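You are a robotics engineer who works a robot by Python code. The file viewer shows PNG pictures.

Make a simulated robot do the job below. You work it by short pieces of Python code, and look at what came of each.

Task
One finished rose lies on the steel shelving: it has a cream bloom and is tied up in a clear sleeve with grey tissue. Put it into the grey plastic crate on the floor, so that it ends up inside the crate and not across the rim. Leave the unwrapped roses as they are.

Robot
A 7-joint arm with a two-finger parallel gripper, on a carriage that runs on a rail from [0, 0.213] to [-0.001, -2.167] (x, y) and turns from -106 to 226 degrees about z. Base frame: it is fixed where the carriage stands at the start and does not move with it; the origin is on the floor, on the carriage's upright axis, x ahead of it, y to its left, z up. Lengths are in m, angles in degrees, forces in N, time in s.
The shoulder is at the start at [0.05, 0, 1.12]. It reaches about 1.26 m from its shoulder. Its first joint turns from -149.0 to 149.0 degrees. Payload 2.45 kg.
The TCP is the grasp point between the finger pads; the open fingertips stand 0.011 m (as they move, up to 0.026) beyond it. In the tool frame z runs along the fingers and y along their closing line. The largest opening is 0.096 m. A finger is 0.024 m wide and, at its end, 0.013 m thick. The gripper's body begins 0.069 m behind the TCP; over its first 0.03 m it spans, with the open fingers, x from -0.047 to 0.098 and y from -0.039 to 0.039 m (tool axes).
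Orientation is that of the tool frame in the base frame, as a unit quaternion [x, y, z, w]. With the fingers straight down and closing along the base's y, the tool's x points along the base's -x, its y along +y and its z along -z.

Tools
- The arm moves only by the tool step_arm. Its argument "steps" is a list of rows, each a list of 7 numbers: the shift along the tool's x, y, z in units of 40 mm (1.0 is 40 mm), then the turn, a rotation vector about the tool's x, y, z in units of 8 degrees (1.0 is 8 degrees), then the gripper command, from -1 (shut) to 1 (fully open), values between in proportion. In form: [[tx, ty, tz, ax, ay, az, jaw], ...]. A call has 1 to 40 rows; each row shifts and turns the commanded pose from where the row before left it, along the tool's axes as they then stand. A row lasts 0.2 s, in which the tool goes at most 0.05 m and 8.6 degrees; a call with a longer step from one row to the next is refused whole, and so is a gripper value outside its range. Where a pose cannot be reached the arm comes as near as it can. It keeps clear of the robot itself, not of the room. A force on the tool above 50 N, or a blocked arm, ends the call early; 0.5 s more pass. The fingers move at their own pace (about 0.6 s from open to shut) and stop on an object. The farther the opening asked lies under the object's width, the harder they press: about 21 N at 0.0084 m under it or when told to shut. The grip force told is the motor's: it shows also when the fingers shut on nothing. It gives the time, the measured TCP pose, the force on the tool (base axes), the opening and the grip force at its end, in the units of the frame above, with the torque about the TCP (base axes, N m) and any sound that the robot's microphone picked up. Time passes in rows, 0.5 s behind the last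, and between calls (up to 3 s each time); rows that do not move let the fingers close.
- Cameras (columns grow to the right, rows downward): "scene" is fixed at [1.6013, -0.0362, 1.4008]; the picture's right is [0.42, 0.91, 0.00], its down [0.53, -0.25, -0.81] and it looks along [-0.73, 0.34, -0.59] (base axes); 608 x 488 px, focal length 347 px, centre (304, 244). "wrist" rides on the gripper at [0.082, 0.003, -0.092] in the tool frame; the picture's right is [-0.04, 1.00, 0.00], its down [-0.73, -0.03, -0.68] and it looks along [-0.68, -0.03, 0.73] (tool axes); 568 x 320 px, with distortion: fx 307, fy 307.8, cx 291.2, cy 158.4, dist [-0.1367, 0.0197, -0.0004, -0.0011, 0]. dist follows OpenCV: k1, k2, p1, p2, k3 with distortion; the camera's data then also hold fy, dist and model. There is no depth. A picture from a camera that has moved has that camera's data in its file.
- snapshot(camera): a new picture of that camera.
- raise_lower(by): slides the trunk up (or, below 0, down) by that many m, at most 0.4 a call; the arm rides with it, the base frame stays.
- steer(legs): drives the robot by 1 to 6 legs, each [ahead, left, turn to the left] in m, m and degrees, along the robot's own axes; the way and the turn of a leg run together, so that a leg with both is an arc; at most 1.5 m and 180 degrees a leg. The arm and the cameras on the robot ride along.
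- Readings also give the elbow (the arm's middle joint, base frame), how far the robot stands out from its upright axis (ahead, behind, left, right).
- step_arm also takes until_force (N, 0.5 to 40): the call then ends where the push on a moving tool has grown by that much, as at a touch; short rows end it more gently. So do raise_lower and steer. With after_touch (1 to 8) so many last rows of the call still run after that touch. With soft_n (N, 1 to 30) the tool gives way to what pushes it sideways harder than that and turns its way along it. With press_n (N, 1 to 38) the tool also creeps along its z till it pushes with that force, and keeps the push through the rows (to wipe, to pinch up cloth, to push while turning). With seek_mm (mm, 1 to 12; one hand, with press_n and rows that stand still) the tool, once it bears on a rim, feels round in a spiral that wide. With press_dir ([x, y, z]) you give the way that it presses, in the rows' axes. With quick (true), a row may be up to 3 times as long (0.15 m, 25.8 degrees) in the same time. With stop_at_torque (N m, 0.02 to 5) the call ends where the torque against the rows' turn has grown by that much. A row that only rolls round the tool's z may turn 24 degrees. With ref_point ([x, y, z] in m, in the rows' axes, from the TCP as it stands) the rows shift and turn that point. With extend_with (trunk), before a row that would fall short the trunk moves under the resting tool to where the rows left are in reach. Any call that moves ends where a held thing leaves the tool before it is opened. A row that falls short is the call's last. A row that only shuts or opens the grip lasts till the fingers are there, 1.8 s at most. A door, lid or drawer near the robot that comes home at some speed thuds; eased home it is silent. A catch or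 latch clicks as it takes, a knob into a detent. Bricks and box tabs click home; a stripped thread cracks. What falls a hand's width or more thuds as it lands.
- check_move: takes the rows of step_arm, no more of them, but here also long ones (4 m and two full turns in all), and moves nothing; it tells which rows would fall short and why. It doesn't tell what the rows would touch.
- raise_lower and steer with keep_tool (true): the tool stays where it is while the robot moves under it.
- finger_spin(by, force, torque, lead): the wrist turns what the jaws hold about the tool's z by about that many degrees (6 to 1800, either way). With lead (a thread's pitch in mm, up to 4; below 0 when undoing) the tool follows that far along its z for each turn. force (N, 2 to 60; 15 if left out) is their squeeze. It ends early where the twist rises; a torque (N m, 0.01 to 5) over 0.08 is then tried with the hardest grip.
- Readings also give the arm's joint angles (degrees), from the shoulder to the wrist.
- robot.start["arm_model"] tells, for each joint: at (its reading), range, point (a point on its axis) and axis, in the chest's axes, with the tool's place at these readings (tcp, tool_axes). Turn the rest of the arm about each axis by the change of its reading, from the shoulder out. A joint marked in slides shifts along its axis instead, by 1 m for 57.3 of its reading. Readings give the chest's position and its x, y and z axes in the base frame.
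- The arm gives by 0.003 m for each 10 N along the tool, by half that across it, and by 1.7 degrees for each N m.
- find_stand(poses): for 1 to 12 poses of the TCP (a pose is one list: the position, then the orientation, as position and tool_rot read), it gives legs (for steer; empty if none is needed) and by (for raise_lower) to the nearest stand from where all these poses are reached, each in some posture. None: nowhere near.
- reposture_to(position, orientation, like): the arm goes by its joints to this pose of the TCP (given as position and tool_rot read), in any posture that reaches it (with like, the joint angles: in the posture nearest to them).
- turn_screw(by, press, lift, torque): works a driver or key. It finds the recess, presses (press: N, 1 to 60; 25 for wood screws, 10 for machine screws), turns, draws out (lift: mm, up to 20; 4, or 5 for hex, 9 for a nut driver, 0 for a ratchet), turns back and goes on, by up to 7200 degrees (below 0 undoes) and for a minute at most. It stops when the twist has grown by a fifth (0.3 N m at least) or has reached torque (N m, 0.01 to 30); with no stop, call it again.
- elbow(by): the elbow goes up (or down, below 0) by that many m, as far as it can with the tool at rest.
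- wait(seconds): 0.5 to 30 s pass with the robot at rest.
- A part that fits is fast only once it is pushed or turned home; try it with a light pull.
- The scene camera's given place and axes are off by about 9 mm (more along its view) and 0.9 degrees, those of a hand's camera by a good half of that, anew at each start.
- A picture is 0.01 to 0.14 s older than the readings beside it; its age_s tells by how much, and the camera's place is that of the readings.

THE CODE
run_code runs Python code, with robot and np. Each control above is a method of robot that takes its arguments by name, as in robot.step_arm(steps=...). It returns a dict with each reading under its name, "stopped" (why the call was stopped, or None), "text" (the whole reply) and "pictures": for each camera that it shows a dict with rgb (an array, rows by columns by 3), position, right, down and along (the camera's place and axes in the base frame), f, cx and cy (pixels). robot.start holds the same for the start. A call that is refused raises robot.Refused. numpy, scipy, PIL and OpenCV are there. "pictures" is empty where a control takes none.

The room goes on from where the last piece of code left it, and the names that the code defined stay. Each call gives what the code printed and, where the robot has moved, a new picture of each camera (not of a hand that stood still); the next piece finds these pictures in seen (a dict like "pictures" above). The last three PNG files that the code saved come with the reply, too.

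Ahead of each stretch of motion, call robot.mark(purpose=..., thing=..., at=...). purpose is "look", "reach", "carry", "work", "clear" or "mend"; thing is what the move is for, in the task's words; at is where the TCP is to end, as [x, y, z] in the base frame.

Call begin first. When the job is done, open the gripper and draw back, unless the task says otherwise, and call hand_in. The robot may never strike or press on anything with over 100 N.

Request:
begin()

```text
The code runs in /workdir/runs/start0.
time_s: 0.0
position: [0.8753, 0.2604, 1.1837]
tool_rot: [0.001, 1.0, 0.0, 0.0]
ft_force: [-0.4, 0.5, -0.4]
wrist_torque: [0.0, 0.0, 0.03]
finger_gap: 0.0957
finger_force: 0.0
joint angles: [-17.6, 108.0, 12.9, 12.9, 0.0, -108.0, 17.6]
elbow: [0.7812, 0.2315, 1.3667]
trunk travel left (down, up): [-0.625, 0.085]
robot x, y, heading: [0.0012, -0.0018, -0.0]
stands out: [0.922, 0.267, 0.423, 2.377]
chest position: [-0.0006, 0.0008, 1.1201]
chest axes: [[1.0, 0.0, 0.0], [0.0, 1.0, 0.0], [0.0, 0.0, 1.0]]
at 0 s; pictures: scene, wrist
```

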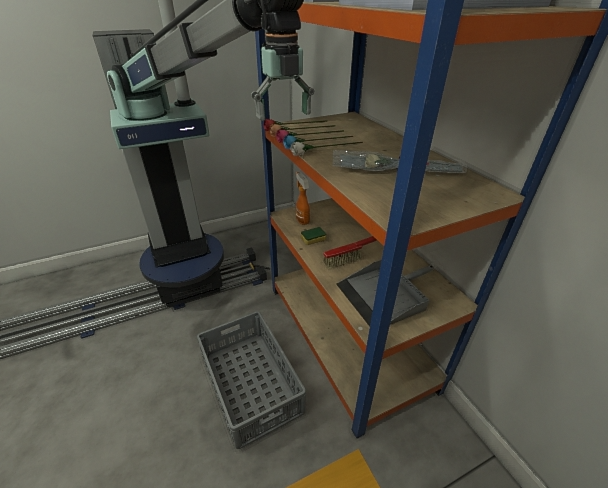

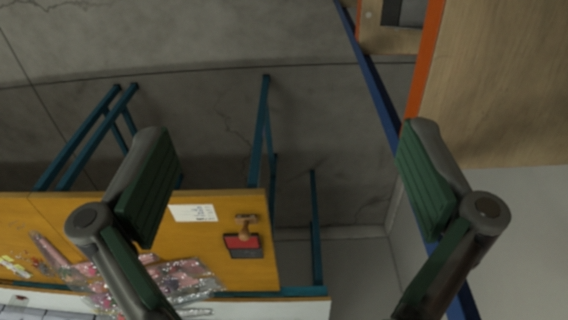

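```python
from PIL import Image
import pprint
s=robot.start
for k,v in s.items():
    if k!='pictures': print(k, v)
for c,p in s['pictures'].items():
    print(c,{k:v for k,v in p.items() if k!='rgb'})
im=Image.fromarray(s['pictures']['scene']['rgb'])
im.crop((240,90,540,260)).resize((1500,850),Image.LANCZOS).save('a.png')
im.resize((1216,976),Image.LANCZOS).save('b.png')
im.crop((320,130,480,195)).resize((1600,650),Image.BICUBIC).save('c.png')
```

```text
stopped None
text time_s: 0.0
position: [0.8753, 0.2604, 1.1837]
tool_rot: [0.001, 1.0, 0.0, 0.0]
ft_force: [-0.4, 0.5, -0.4]
wrist_torque: [0.0, 0.0, 0.03]
finger_gap: 0.0957
finger_force: 0.0
joint angles: [-17.6, 108.0, 12.9, 12.9, 0.0, -108.0, 17.6]
elbow: [0.7812, 0.2315, 1.3667]
trunk travel left (down, up): [-0.625, 0.085]
robot x, y, heading: [0.0012, -0.0018, -0.0]
stands out: [0.922, 0.267, 0.423, 2.377]
chest position: [-0.0006, 0.0008, 1.1201]
chest axes: [[1.0, 0.0, 0.0], [0.0, 1.0, 0.0], [0.0, 0.0, 1.0]]
time_s 0.0
position [0.8753, 0.2604, 1.1837]
tool_rot [0.001, 1.0, 0.0, 0.0]
ft_force [-0.4, 0.5, -0.4]
wrist_torque [0.0, 0.0, 0.03]
finger_gap 0.0957
finger_force 0.0
joint angles [-17.6, 108.0, 12.9, 12.9, 0.0, -108.0, 17.6]
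elbow [0.7812, 0.2315, 1.3667]
trunk travel left (down, up) [-0.625, 0.085]
robot x, y, heading [0.0012, -0.0018, -0.0]
stands out [0.922, 0.267, 0.423, 2.377]
chest position [-0.0006, 0.0008, 1.1201]
chest axes [[1.0, 0.0, 0.0], [0.0, 1.0, 0.0], [0.0, 0.0, 1.0]]
arm_model {'at': [-17.56, 107.97, 12.89, 12.89, 0.0, -107.97, 17.56], 'range': [[-147.0, 147.0], [38.0, 138.0], [0.0, 17.0], [0.0, 17.0], [-164.0, 164.0], [-115.0, 115.0], [-172.0, 172.0]], 'point': [[0.05, 0.0, -0.13], [0.05, 0.0, 0.0], [0.5623, 0.1622, 0.1743], [0.7844, 0.2325, 0.2498], [0.7844, 0.2325, 0.2498], [0.8751, 0.2612, 0.2807], [0.8751, 0.2612, 0.2157]], 'axis': [[0.0, 0.0, -1.0], [0.3018, -0.9534, 0.0], [0.9069, 0.2871, 0.3085], [0.9069, 0.2871, 0.3085], [0.9069, 0.2871, 0.3085], [0.3018, -0.9534, 0.0], [0.0, 0.0, -1.0]], 'slides': [False, False, True, True, False, False, False], 'tcp': [0.8751, 0.2612, 0.0641], 'tool_axes': [[-1.0, 0.0, 0.0], [0.0, 1.0, 0.0], [0.0, 0.0, -1.0]]}
scene {'position': array([ 1.6013, -0.0362,  1.4008]), 'right': array([0.4201, 0.9075, 0.    ]), 'down': array([ 0.5329, -0.2467, -0.8094]), 'along': array([-0.7345,  0.34  , -0.5872]), 'f': 347.2, 'cx': 304.0, 'cy': 244.0, 'age_s': 0.016}
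wrist {'position': array([0.7944, 0.2648, 1.2772]), 'right': array([ 3.960e-02,  9.992e-01, -4.000e-04]), 'down': array([ 0.734 , -0.0288,  0.6785]), 'along': array([ 0.678 , -0.0271, -0.7345]), 'f': 307.0, 'cx': 291.2, 'cy': 158.4, 'fy': 307.8, 'dist': array([-0.1367,  0.0197, -0.0004, -0.0011,  0.    ]), 'model': 'radial', 'age_s': 0.051}
at 0 s; pictures: a.png, b.png, c.png
```

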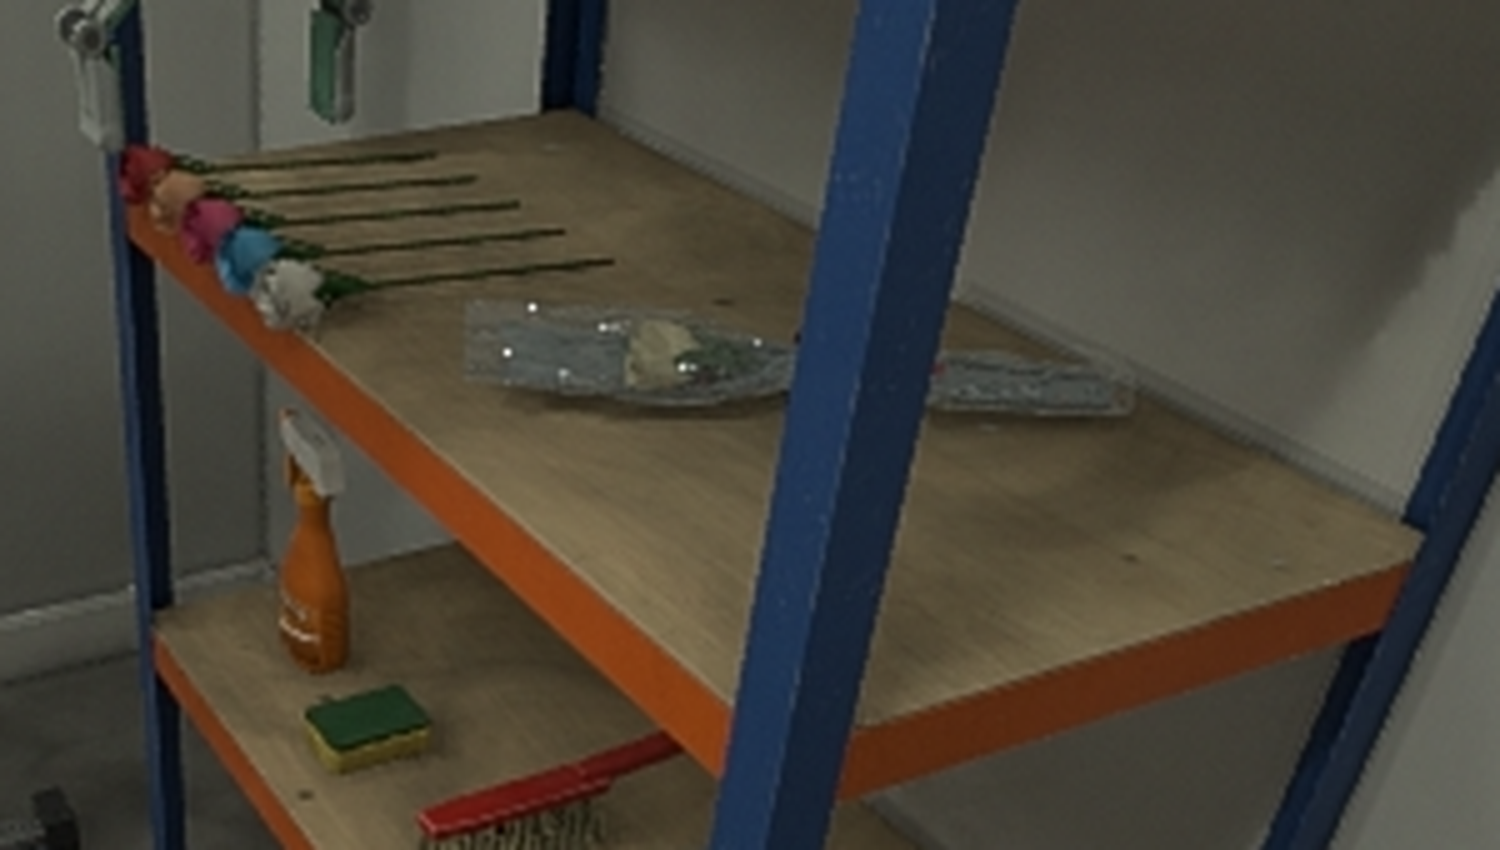

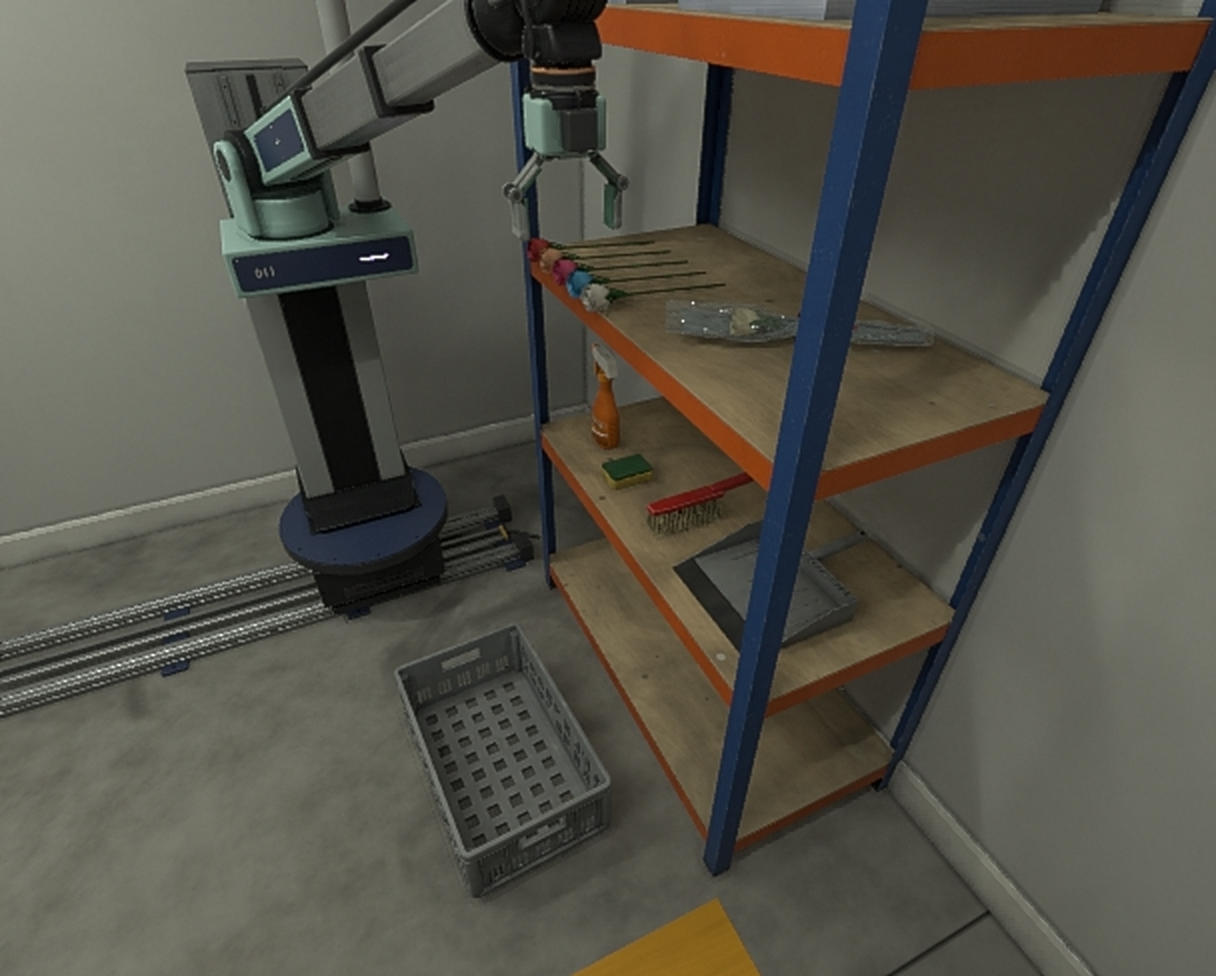

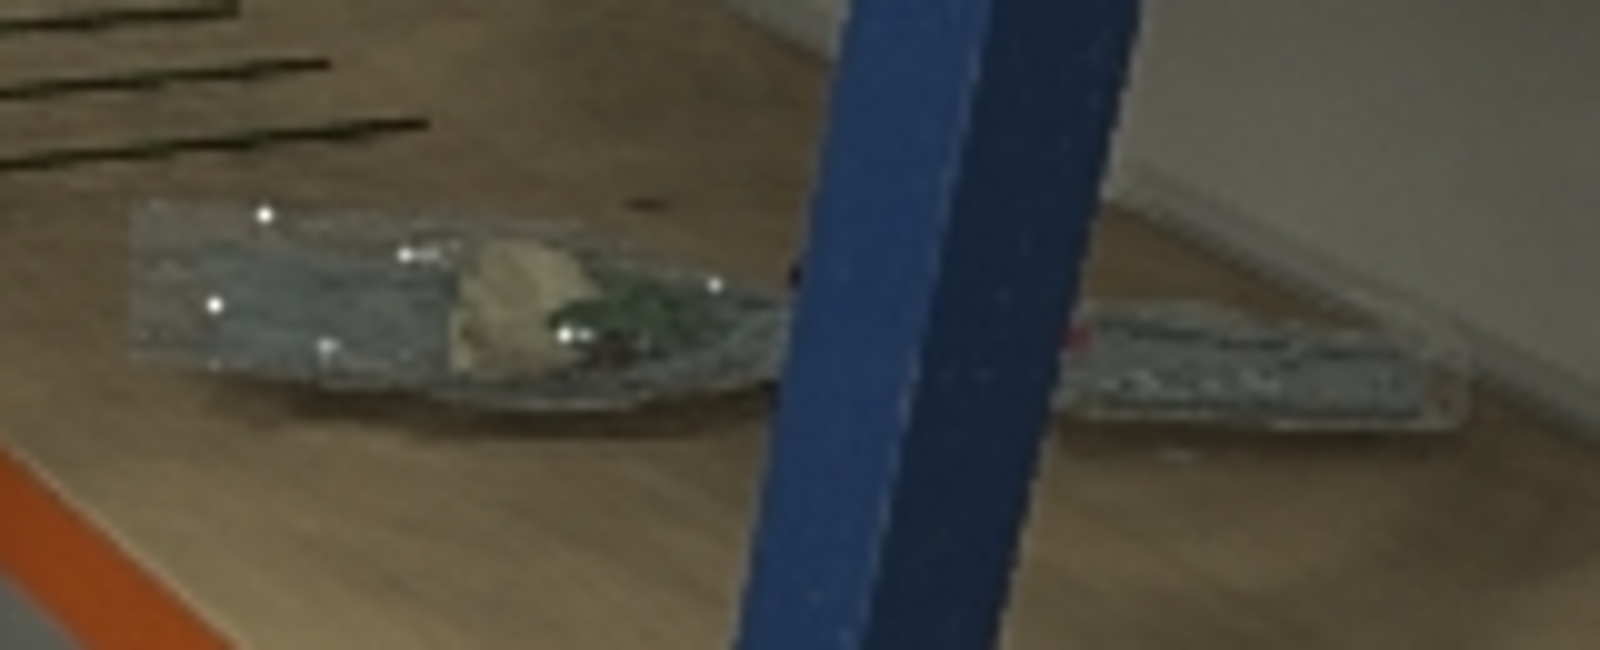

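```python
import cv2
from scipy.spatial.transform import Rotation as Rot
SC=s['pictures']['scene']
def ray(c,u,v):
    if 'dist' in c:
        K=np.array([[c['f'],0,c['cx']],[0,c['fy'],c['cy']],[0,0,1]])
        x,y=cv2.undistortPointsIter(np.array([[[u,v]]],float),K,np.array(c['dist']),None,None,(3,100,1e-9))[0,0]
    else:
        x=(u-c['cx'])/c['f'];y=(v-c['cy'])/c['f']
    d=x*np.array(c['right'])+y*np.array(c['down'])+np.array(c['along'])
    return np.array(c['position']),d/np.linalg.norm(d)
def hit(c,u,v,val,ax=2):
    o,d=ray(c,u,v); return o+d*(val-o[ax])/d[ax]
def proj(c,P):
    q=np.array(P)-c['position']
    x,y,z=q@c['right'],q@c['down'],q@c['along']
    x/=z;y/=z
    if 'dist' in c:
        k1,k2,p1,p2,k3=c['dist'];r=x*x+y*y;k=1+k1*r+k2*r*r
        x,y=x*k+2*p1*x*y+p2*(r+2*x*x),y*k+p1*(r+2*y*y)+2*p2*x*y
    return np.array([c['cx']+c['f']*x,c['cy']+c.get('fy',c['f'])*y])
np.set_printoptions(precision=4,suppress=True)
for n,(u,v) in dict(FL=(553,588),FR=(717,876),BR=(880,791),crateNear=(477,896),crateR=(607,829)).items():
    print(n,hit(SC,u/2,v/2,0))
im.crop((180,295,320,460)).resize((980,1155),Image.BICUBIC).save('a.png')
im.crop((330,330,480,450)).resize((1200,960),Image.BICUBIC).save('b.png')
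Image.fromarray(s['pictures']['wrist']['rgb']).resize((1420,800),Image.BICUBIC).save('c.png')
```

```text
FL [0.2258 0.4268 0.    ]
FR [1.1016 0.4282 0.    ]
BR [1.0987 0.8394 0.    ]
crateNear [ 0.9414 -0.0048  0.    ]
crateR [0.9278 0.2733 0.    ]
at 0 s; pictures: a.png, b.png, c.png
```

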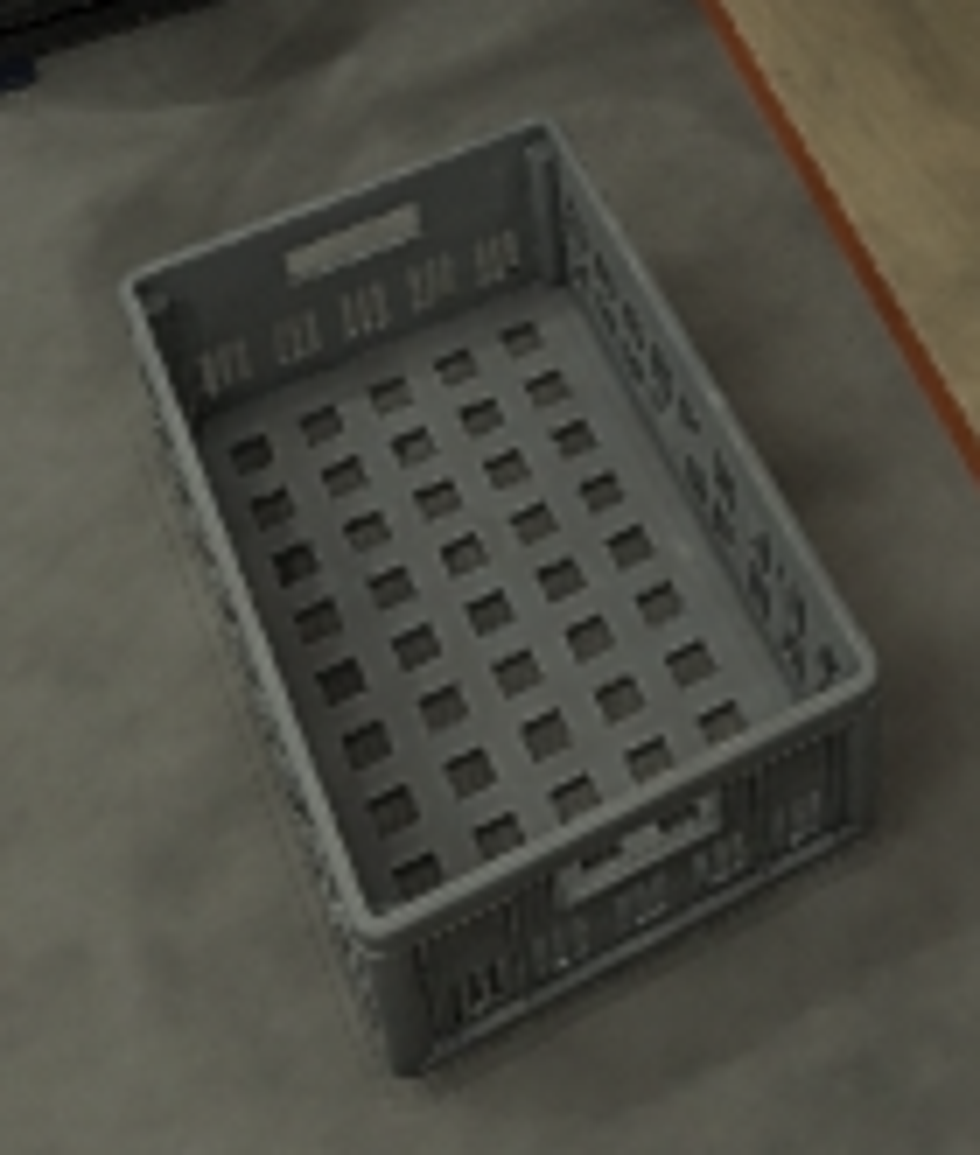

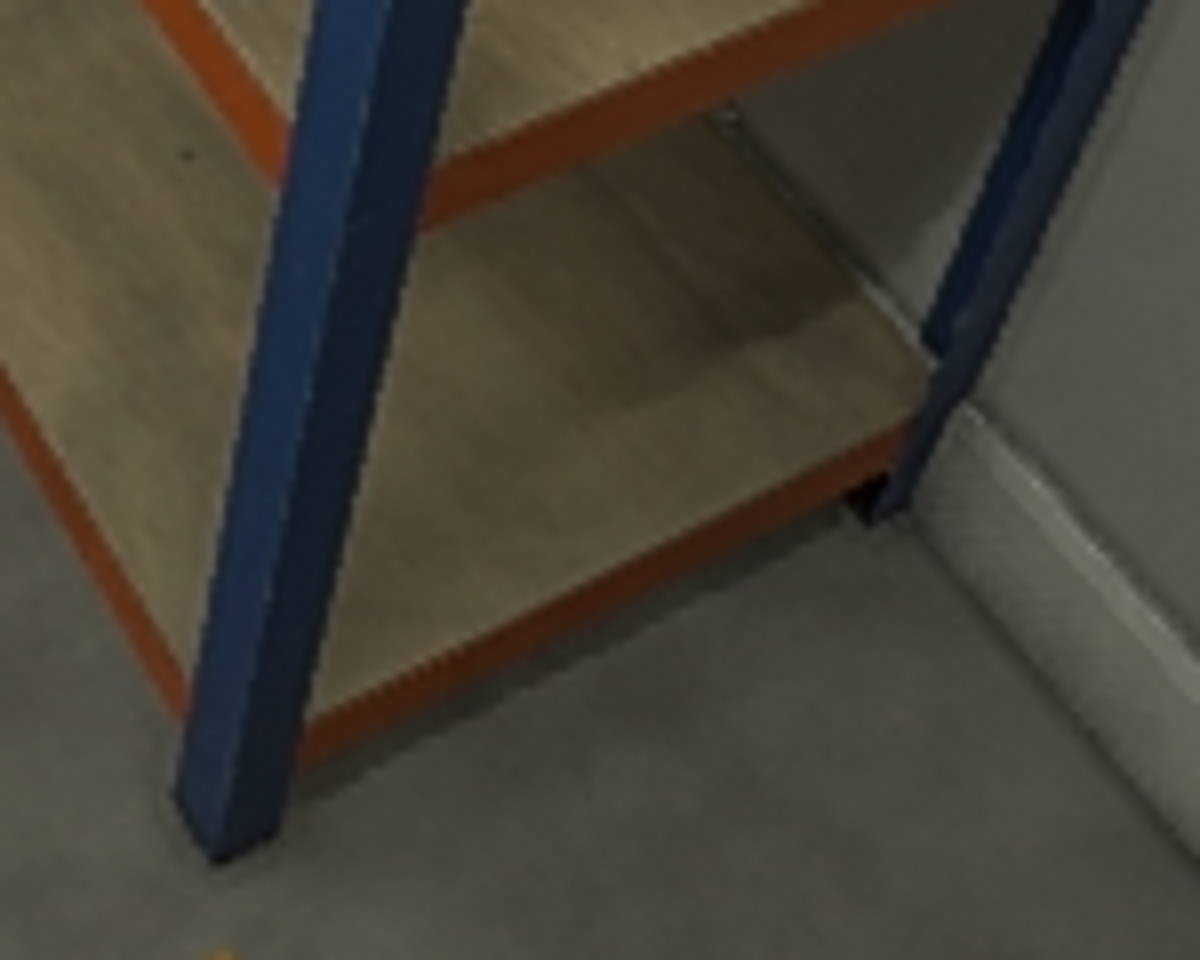

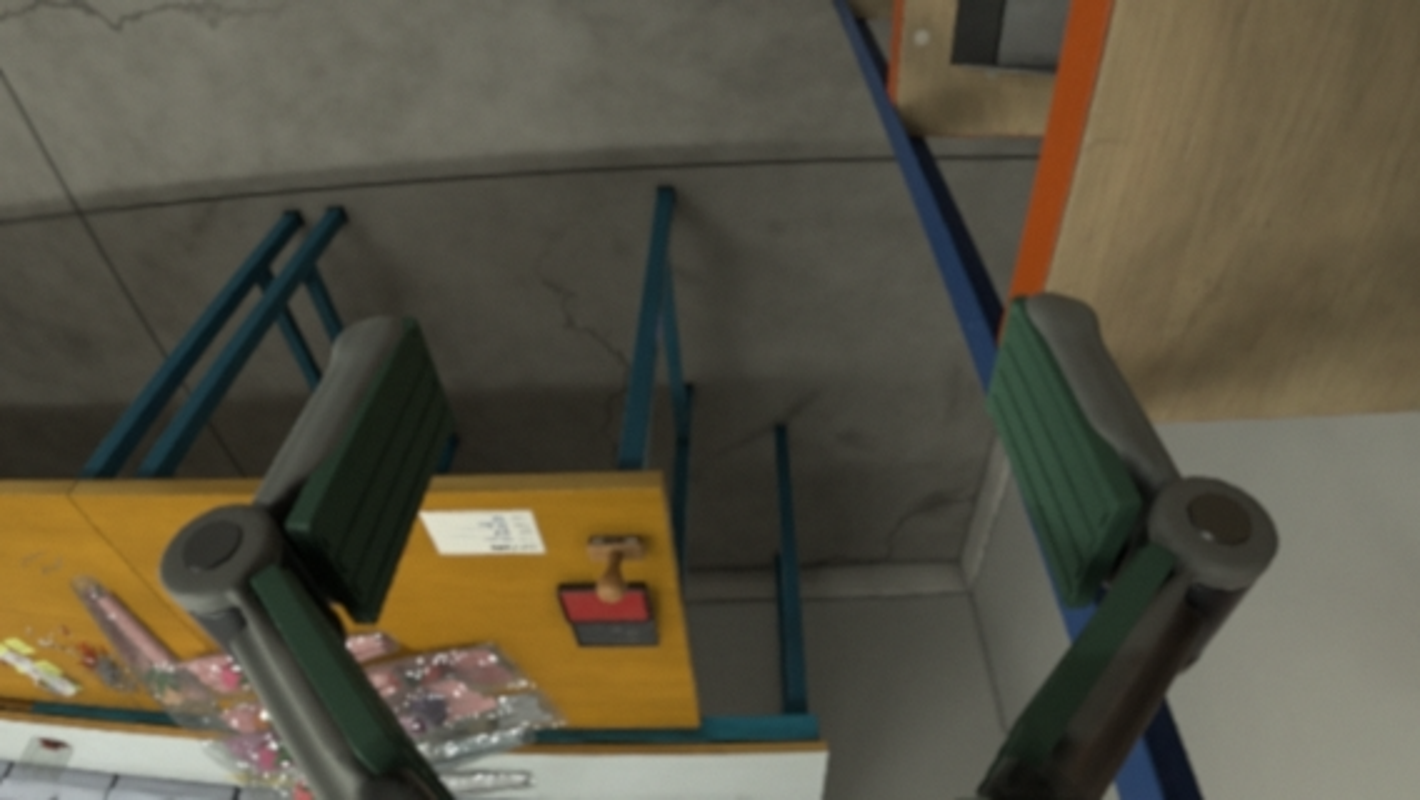

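```python
A=lambda x,y:(240+x/5,90+y/5)
print('front top edge')
for p in [(330,355),(500,508),(735,718)]: print(hit(SC,*A(*p),0.431,1))
print('front bottom edge')
for p in [(250,337),(500,572),(720,778)]: print(hit(SC,*A(*p),0.431,1))
print('right top edge')
for p in [(860,730),(1410,563)]: print(hit(SC,*A(*p),1.098,0))
print('upper shelf bottom, top')
for p in [(605,44),(840,85),(610,8),(848,27)]: print(hit(SC,p[0]/2,p[1]/2,0.431,1))
for p in [(912,90),(1190,70),(922,30),(1208,20)]: print(hit(SC,p[0]/2,p[1]/2,1.098,0))
B=lambda x,y:(180+x/7,295+y/7)
for h in (0.12,0.14,0.15,0.16,0.17):
    print(h,[hit(SC,*B(*p),h)[:2] for p in [(118,282),(548,115),(882,672),(368,945)]])
print([hit(SC,*B(*p),0)[:2] for p in [(403,1080),(878,838)]])
```

```text
front top edge
[0.6079 0.431  0.9457]
[0.8367 0.431  0.9398]
[1.0631 0.431  0.9347]
front bottom edge
[0.4691 0.431  0.9075]
[0.8415 0.431  0.9006]
[1.0597 0.431  0.897 ]
right top edge
[1.098  0.4768 0.9363]
[1.098  0.8486 0.9386]
upper shelf bottom, top
[0.5823 0.431  1.3349]
[1.0646 0.431  1.331 ]
[0.5983 0.431  1.3756]
[1.0623 0.431  1.3723]
[1.098  0.4804 1.3283]
[1.098  0.8578 1.3292]
[1.098  0.4767 1.3708]
[1.098  0.8527 1.3721]
0.12 [array([ 0.4421, -0.0441]), array([0.4204, 0.2608]), array([0.9037, 0.2954]), array([ 0.9295, -0.0097])]
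0.14 [array([ 0.4602, -0.0439]), array([0.4389, 0.2561]), array([0.9146, 0.2903]), array([ 0.94  , -0.0101])]
0.15 [array([ 0.4693, -0.0439]), array([0.4481, 0.2538]), array([0.9201, 0.2877]), array([ 0.9452, -0.0103])]
0.16 [array([ 0.4783, -0.0438]), array([0.4573, 0.2515]), array([0.9255, 0.2851]), array([ 0.9505, -0.0105])]
0.17 [array([ 0.4874, -0.0438]), array([0.4665, 0.2492]), array([0.931 , 0.2825]), array([ 0.9557, -0.0107])]
[array([ 0.9444, -0.0092]), array([0.9319, 0.2801])]
at 0 s; pictures: none, as the robot has not moved
```

```python
C=lambda x,y:(320+x/10,130+y/10)
for z in (0.945,0.96,0.975,0.99):
    print(z)
    for n,p in dict(topfar=(130,200),topnear=(130,360),bloom=(520,305),neck=(790,345),ribbon=(1075,335),endfar=(1470,340),endnear=(1465,430)).items():
        print('  ',n,hit(SC,*C(*p),z))
for p in [(290,292),(612,262),(145,170),(437,155)]:
    print(hit(SC,*A(*p),0.955))
for p in [(575,110),(1422,538),(960,305)]:
    print(hit(SC,*A(*p),0.94))
print(proj(SC,s['position']))
im.crop((230,0,340,140)).resize((880,1120),Image.BICUBIC).save('a.png')
im.crop((80,0,320,160)).resize((1440,960),Image.BICUBIC).save('b.png')
```

```text
0.945
   topfar [0.5565 0.5614 0.945 ]
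   topnear [0.6803 0.4937 0.945 ]
   bloom [0.6952 0.6339 0.945 ]
   neck [0.7602 0.6951 0.945 ]
   ribbon [0.7929 0.7852 0.945 ]
   endfar [0.8505 0.8998 0.945 ]
   endnear [0.9021 0.8449 0.945 ]
0.96
   topfar [0.5909 0.5418 0.96  ]
   topnear [0.7106 0.4762 0.96  ]
   bloom [0.725  0.6118 0.96  ]
   neck [0.7879 0.6711 0.96  ]
   ribbon [0.8195 0.7582 0.96  ]
   endfar [0.8752 0.869  0.96  ]
   endnear [0.9251 0.8159 0.96  ]
0.975
   topfar [0.6253 0.5221 0.975 ]
   topnear [0.7409 0.4588 0.975 ]
   bloom [0.7548 0.5898 0.975 ]
   neck [0.8156 0.647  0.975 ]
   ribbon [0.8461 0.7311 0.975 ]
   endfar [0.8999 0.8382 0.975 ]
   endnear [0.9481 0.7869 0.975 ]
0.99
   topfar [0.6597 0.5024 0.99  ]
   topnear [0.7712 0.4413 0.99  ]
   bloom [0.7846 0.5677 0.99  ]
   neck [0.8432 0.6229 0.99  ]
   ribbon [0.8727 0.7041 0.99  ]
   endfar [0.9246 0.8074 0.99  ]
   endnear [0.9711 0.7579 0.99  ]
[0.5141 0.4438 0.955 ]
[0.5582 0.6825 0.955 ]
[0.2078 0.4478 0.955 ]
[0.2734 0.6887 0.955 ]
[0.158  0.8988 0.94  ]
[1.0828 0.8767 0.94  ]
[0.7026 0.8852 0.94  ]
[287.666  114.3715]
at 0 s; pictures: a.png, b.png
```

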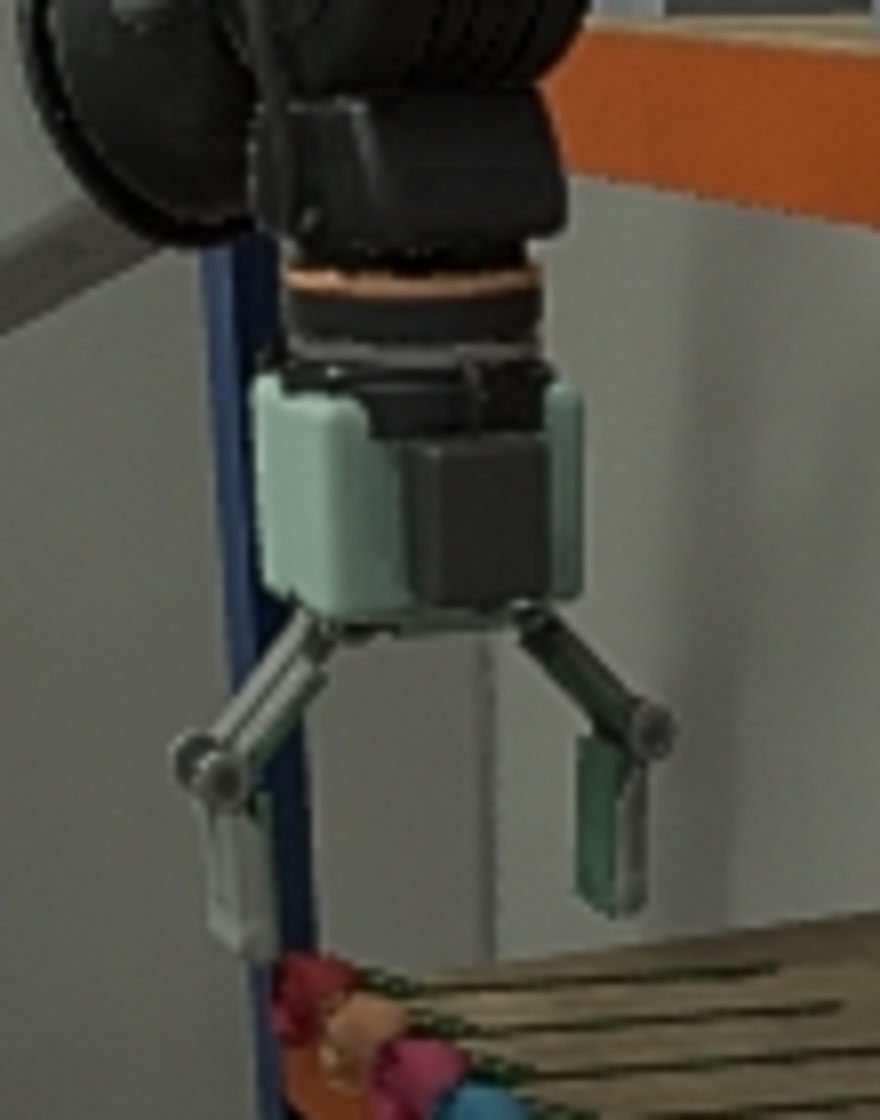

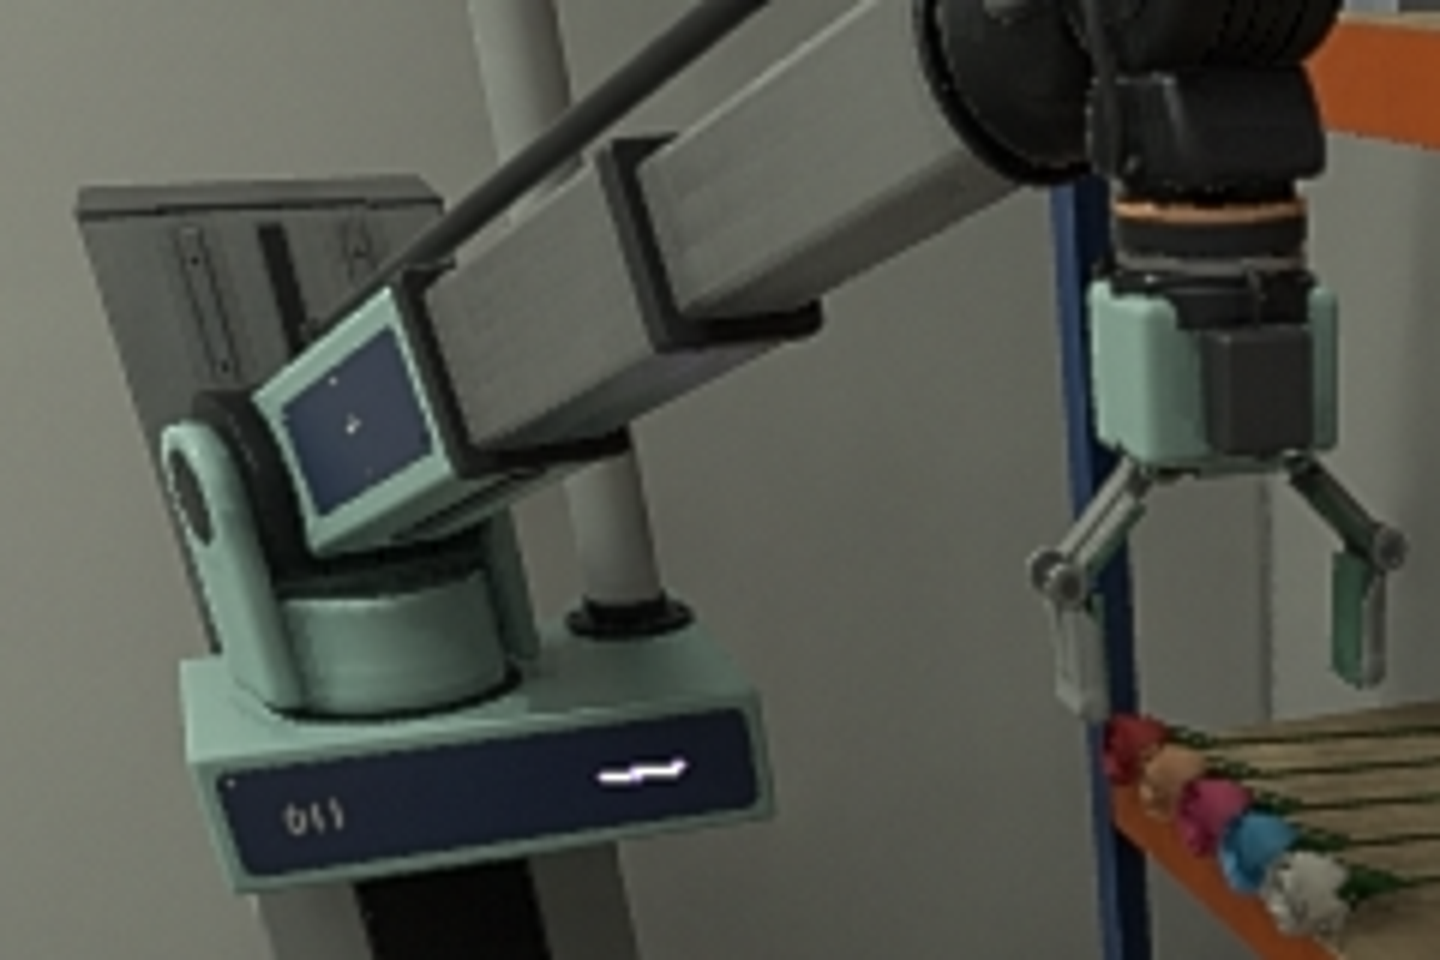

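```python
from scipy.interpolate import CubicSpline, PchipInterpolator
R0=Rot.from_quat([0,1,0,0])
def Rd(yaw): return Rot.from_euler('z',yaw,degrees=True)*R0
def yaw_of(q):
    x=-Rot.from_quat(q).as_matrix()[:,0]; return np.degrees(np.arctan2(x[1],x[0]))
def rows_from(p0,R_0,poses,jaws):
    rows=[];p=np.array(p0,float);R=R_0
    for (pp,RR),j in zip(poses,jaws):
        t=R.inv().apply(np.array(pp)-p)/0.04
        a=np.degrees((R.inv()*RR).as_rotvec())/8
        rows.append([*map(float,t),*map(float,a),float(j)]);p=np.array(pp);R=RR
    return rows
def path(p0,y0,wps,n,j0,j1):
    # smooth path through waypoints (x,y,z,yaw), eased at both ends
    W=np.array([[*p0,y0]]+[list(w) for w in wps],float)
    d=np.maximum(np.linalg.norm(np.diff(W[:,:3],axis=0),axis=1),np.abs(np.diff(W[:,3]))*0.005)
    u=np.r_[0,np.cumsum(d)]/d.sum()
    f=PchipInterpolator(u,W) if len(W)>2 else (lambda t:W[0]+np.outer(t,W[1]-W[0]))
    k=np.arange(n)+0.5; v=np.minimum(1,np.minimum(k,n-k)/2.5); t=np.cumsum(v)/v.sum()
    Q=f(t)
    return [(q[:3],Rd(q[3])) for q in Q], j0+(j1-j0)*t
def plan(st,wps,n,j0,j1):
    poses,j=path(st['position'],yaw_of(st['tool_rot']),wps,n,j0,j1)
    rows=rows_from(st['position'],Rot.from_quat(st['tool_rot']),poses,j)
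    r=np.array(rows); print('max step',np.linalg.norm(r[:,:3],axis=1).max()*0.04,np.linalg.norm(r[:,3:6],axis=1).max()*8)
    return rows
def chk(st,wps):
    poses=[(np.array(w[:3]),Rd(w[3])) for w in wps]
    print(robot.check_move(steps=rows_from(st['position'],Rot.from_quat(st['tool_rot']),poses,[1]*len(poses)))['text'])
chk(s,[(0.74,0.36,1.045,58),(0.80,0.70,1.04,58),(0.80,0.70,0.965,58),(0.82,0.73,0.965,58),(0.80,0.70,1.01,58),(0.70,0.14,1.01,4)])
chk(s,[(0.72,0.125,0.6,4),(0.72,0.125,0.04,4)])
```

```text
would fall short: row 4 (row 4: joint 3, 4 at its end (1 is at the shoulder); short by 0.01 m and 0.0 degrees; another posture of the arm reaches the last pose; with extend_with the robot looks for a place from which the rows are in reach)
would fall short: row 2 (row 2: joint 3, 4 at its end (1 is at the shoulder); short by 0.06 m and 0.0 degrees; the last pose is in reach with the trunk moved by -0.2 m; with extend_with the robot looks for a place from which the rows are in reach)
at 0 s; pictures: scene, wrist
```

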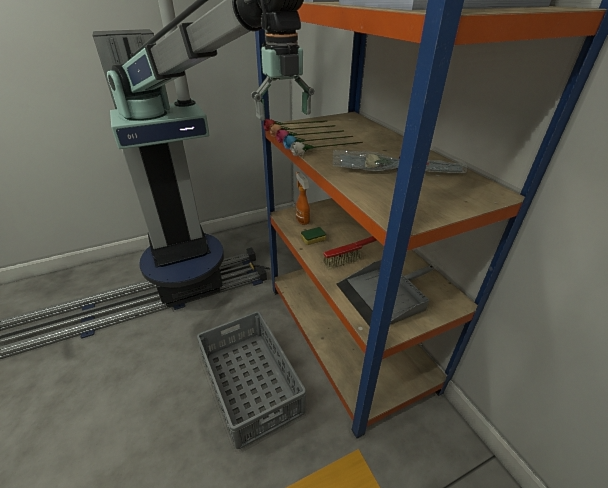

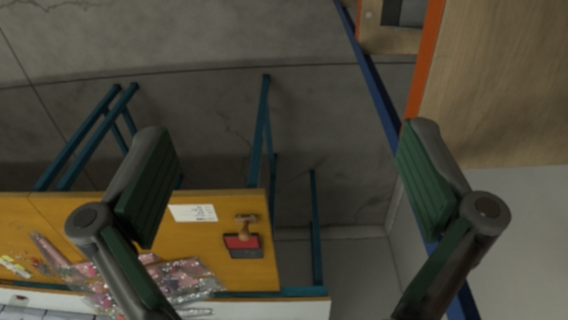

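```python
rows=plan(s,[(0.79,0.305,1.085,35),(0.735,0.355,1.045,58)],11,1,1)
robot.mark(purpose="reach",thing="wrapped cream rose",at=[0.735,0.355,1.045])
r1=robot.step_arm(steps=rows)
print(r1['text'])
```

```text
max step 0.027844724867985074 6.757510641956876
time_s: 2.7
position: [0.7336, 0.3542, 1.0432]
tool_rot: [-0.484, 0.875, -0.001, -0.001]
ft_force: [0.3, 0.5, -0.4]
wrist_torque: [-0.03, -0.01, 0.02]
finger_gap: 0.0957
finger_force: 0.1
joint angles: [-27.5, 100.3, 9.3, 9.3, -0.2, -100.4, -30.5]
elbow: [0.6449, 0.3112, 1.2417]
joints allow a turn about the tool's z of: [200.0, -140.0]
trunk travel left (down, up): [-0.625, 0.085]
robot x, y, heading: [0.0012, -0.0018, -0.0]
stands out: [0.796, 0.267, 0.423, 2.377]
chest position: [-0.0006, 0.0008, 1.1201]
chest axes: [[1.0, 0.0, 0.0], [0.0, 1.0, 0.0], [0.0, 0.0, 1.0]]
at 3 s; pictures: scene, wrist
```

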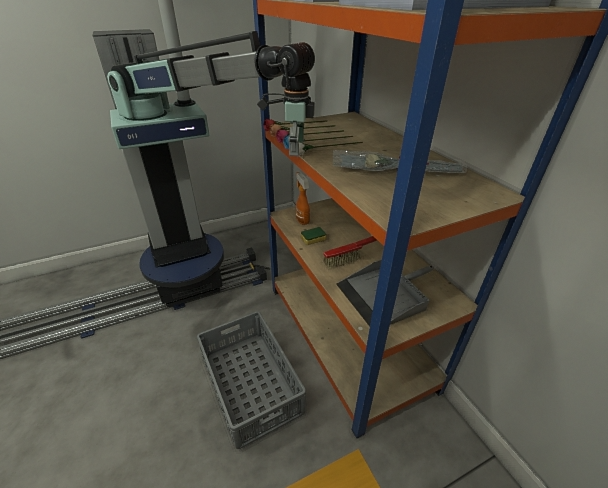

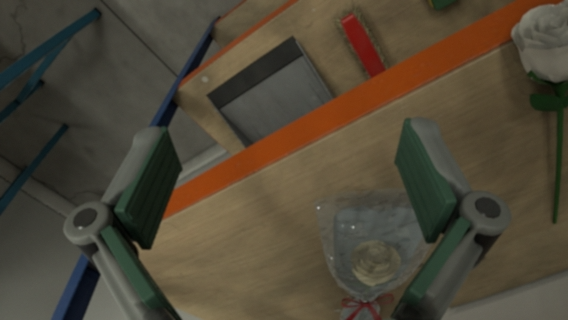

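```python
P1=dict(seen)
W1=P1['wrist'];S1=P1['scene']
Image.fromarray(S1['rgb']).crop((90,0,350,170)).resize((1560,1020),Image.BICUBIC).save('a.png')
Image.fromarray(W1['rgb']).crop((288,160,468,320)).resize((1260,1120),Image.BICUBIC).save('b.png')
Image.fromarray(W1['rgb']).resize((1704,960),Image.BICUBIC).save('c.png')
print({k:v for k,v in W1.items() if k!='rgb'})
print(proj(S1,r1['position']),proj(S1,np.array(r1['position'])+[0,0,0.2166]),proj(S1,r1['elbow']),proj(S1,[0.05,0,1.12]))
```

```text
{'position': array([0.6888, 0.2877, 1.1368]), 'right': array([-0.8256,  0.5642, -0.0005]), 'down': array([0.4152, 0.6081, 0.6767]), 'along': array([ 0.3821,  0.5584, -0.7363]), 'f': 307.0, 'cx': 291.2, 'cy': 158.4, 'fy': 307.8, 'dist': array([-0.1367,  0.0197, -0.0004, -0.0011,  0.    ]), 'model': 'radial', 'age_s': 0.038}
[300.3748 148.6067] [299.8342  63.009 ] [271.135   66.7587] [140.8064  83.5781]
at 3 s; pictures: a.png, b.png, c.png
```

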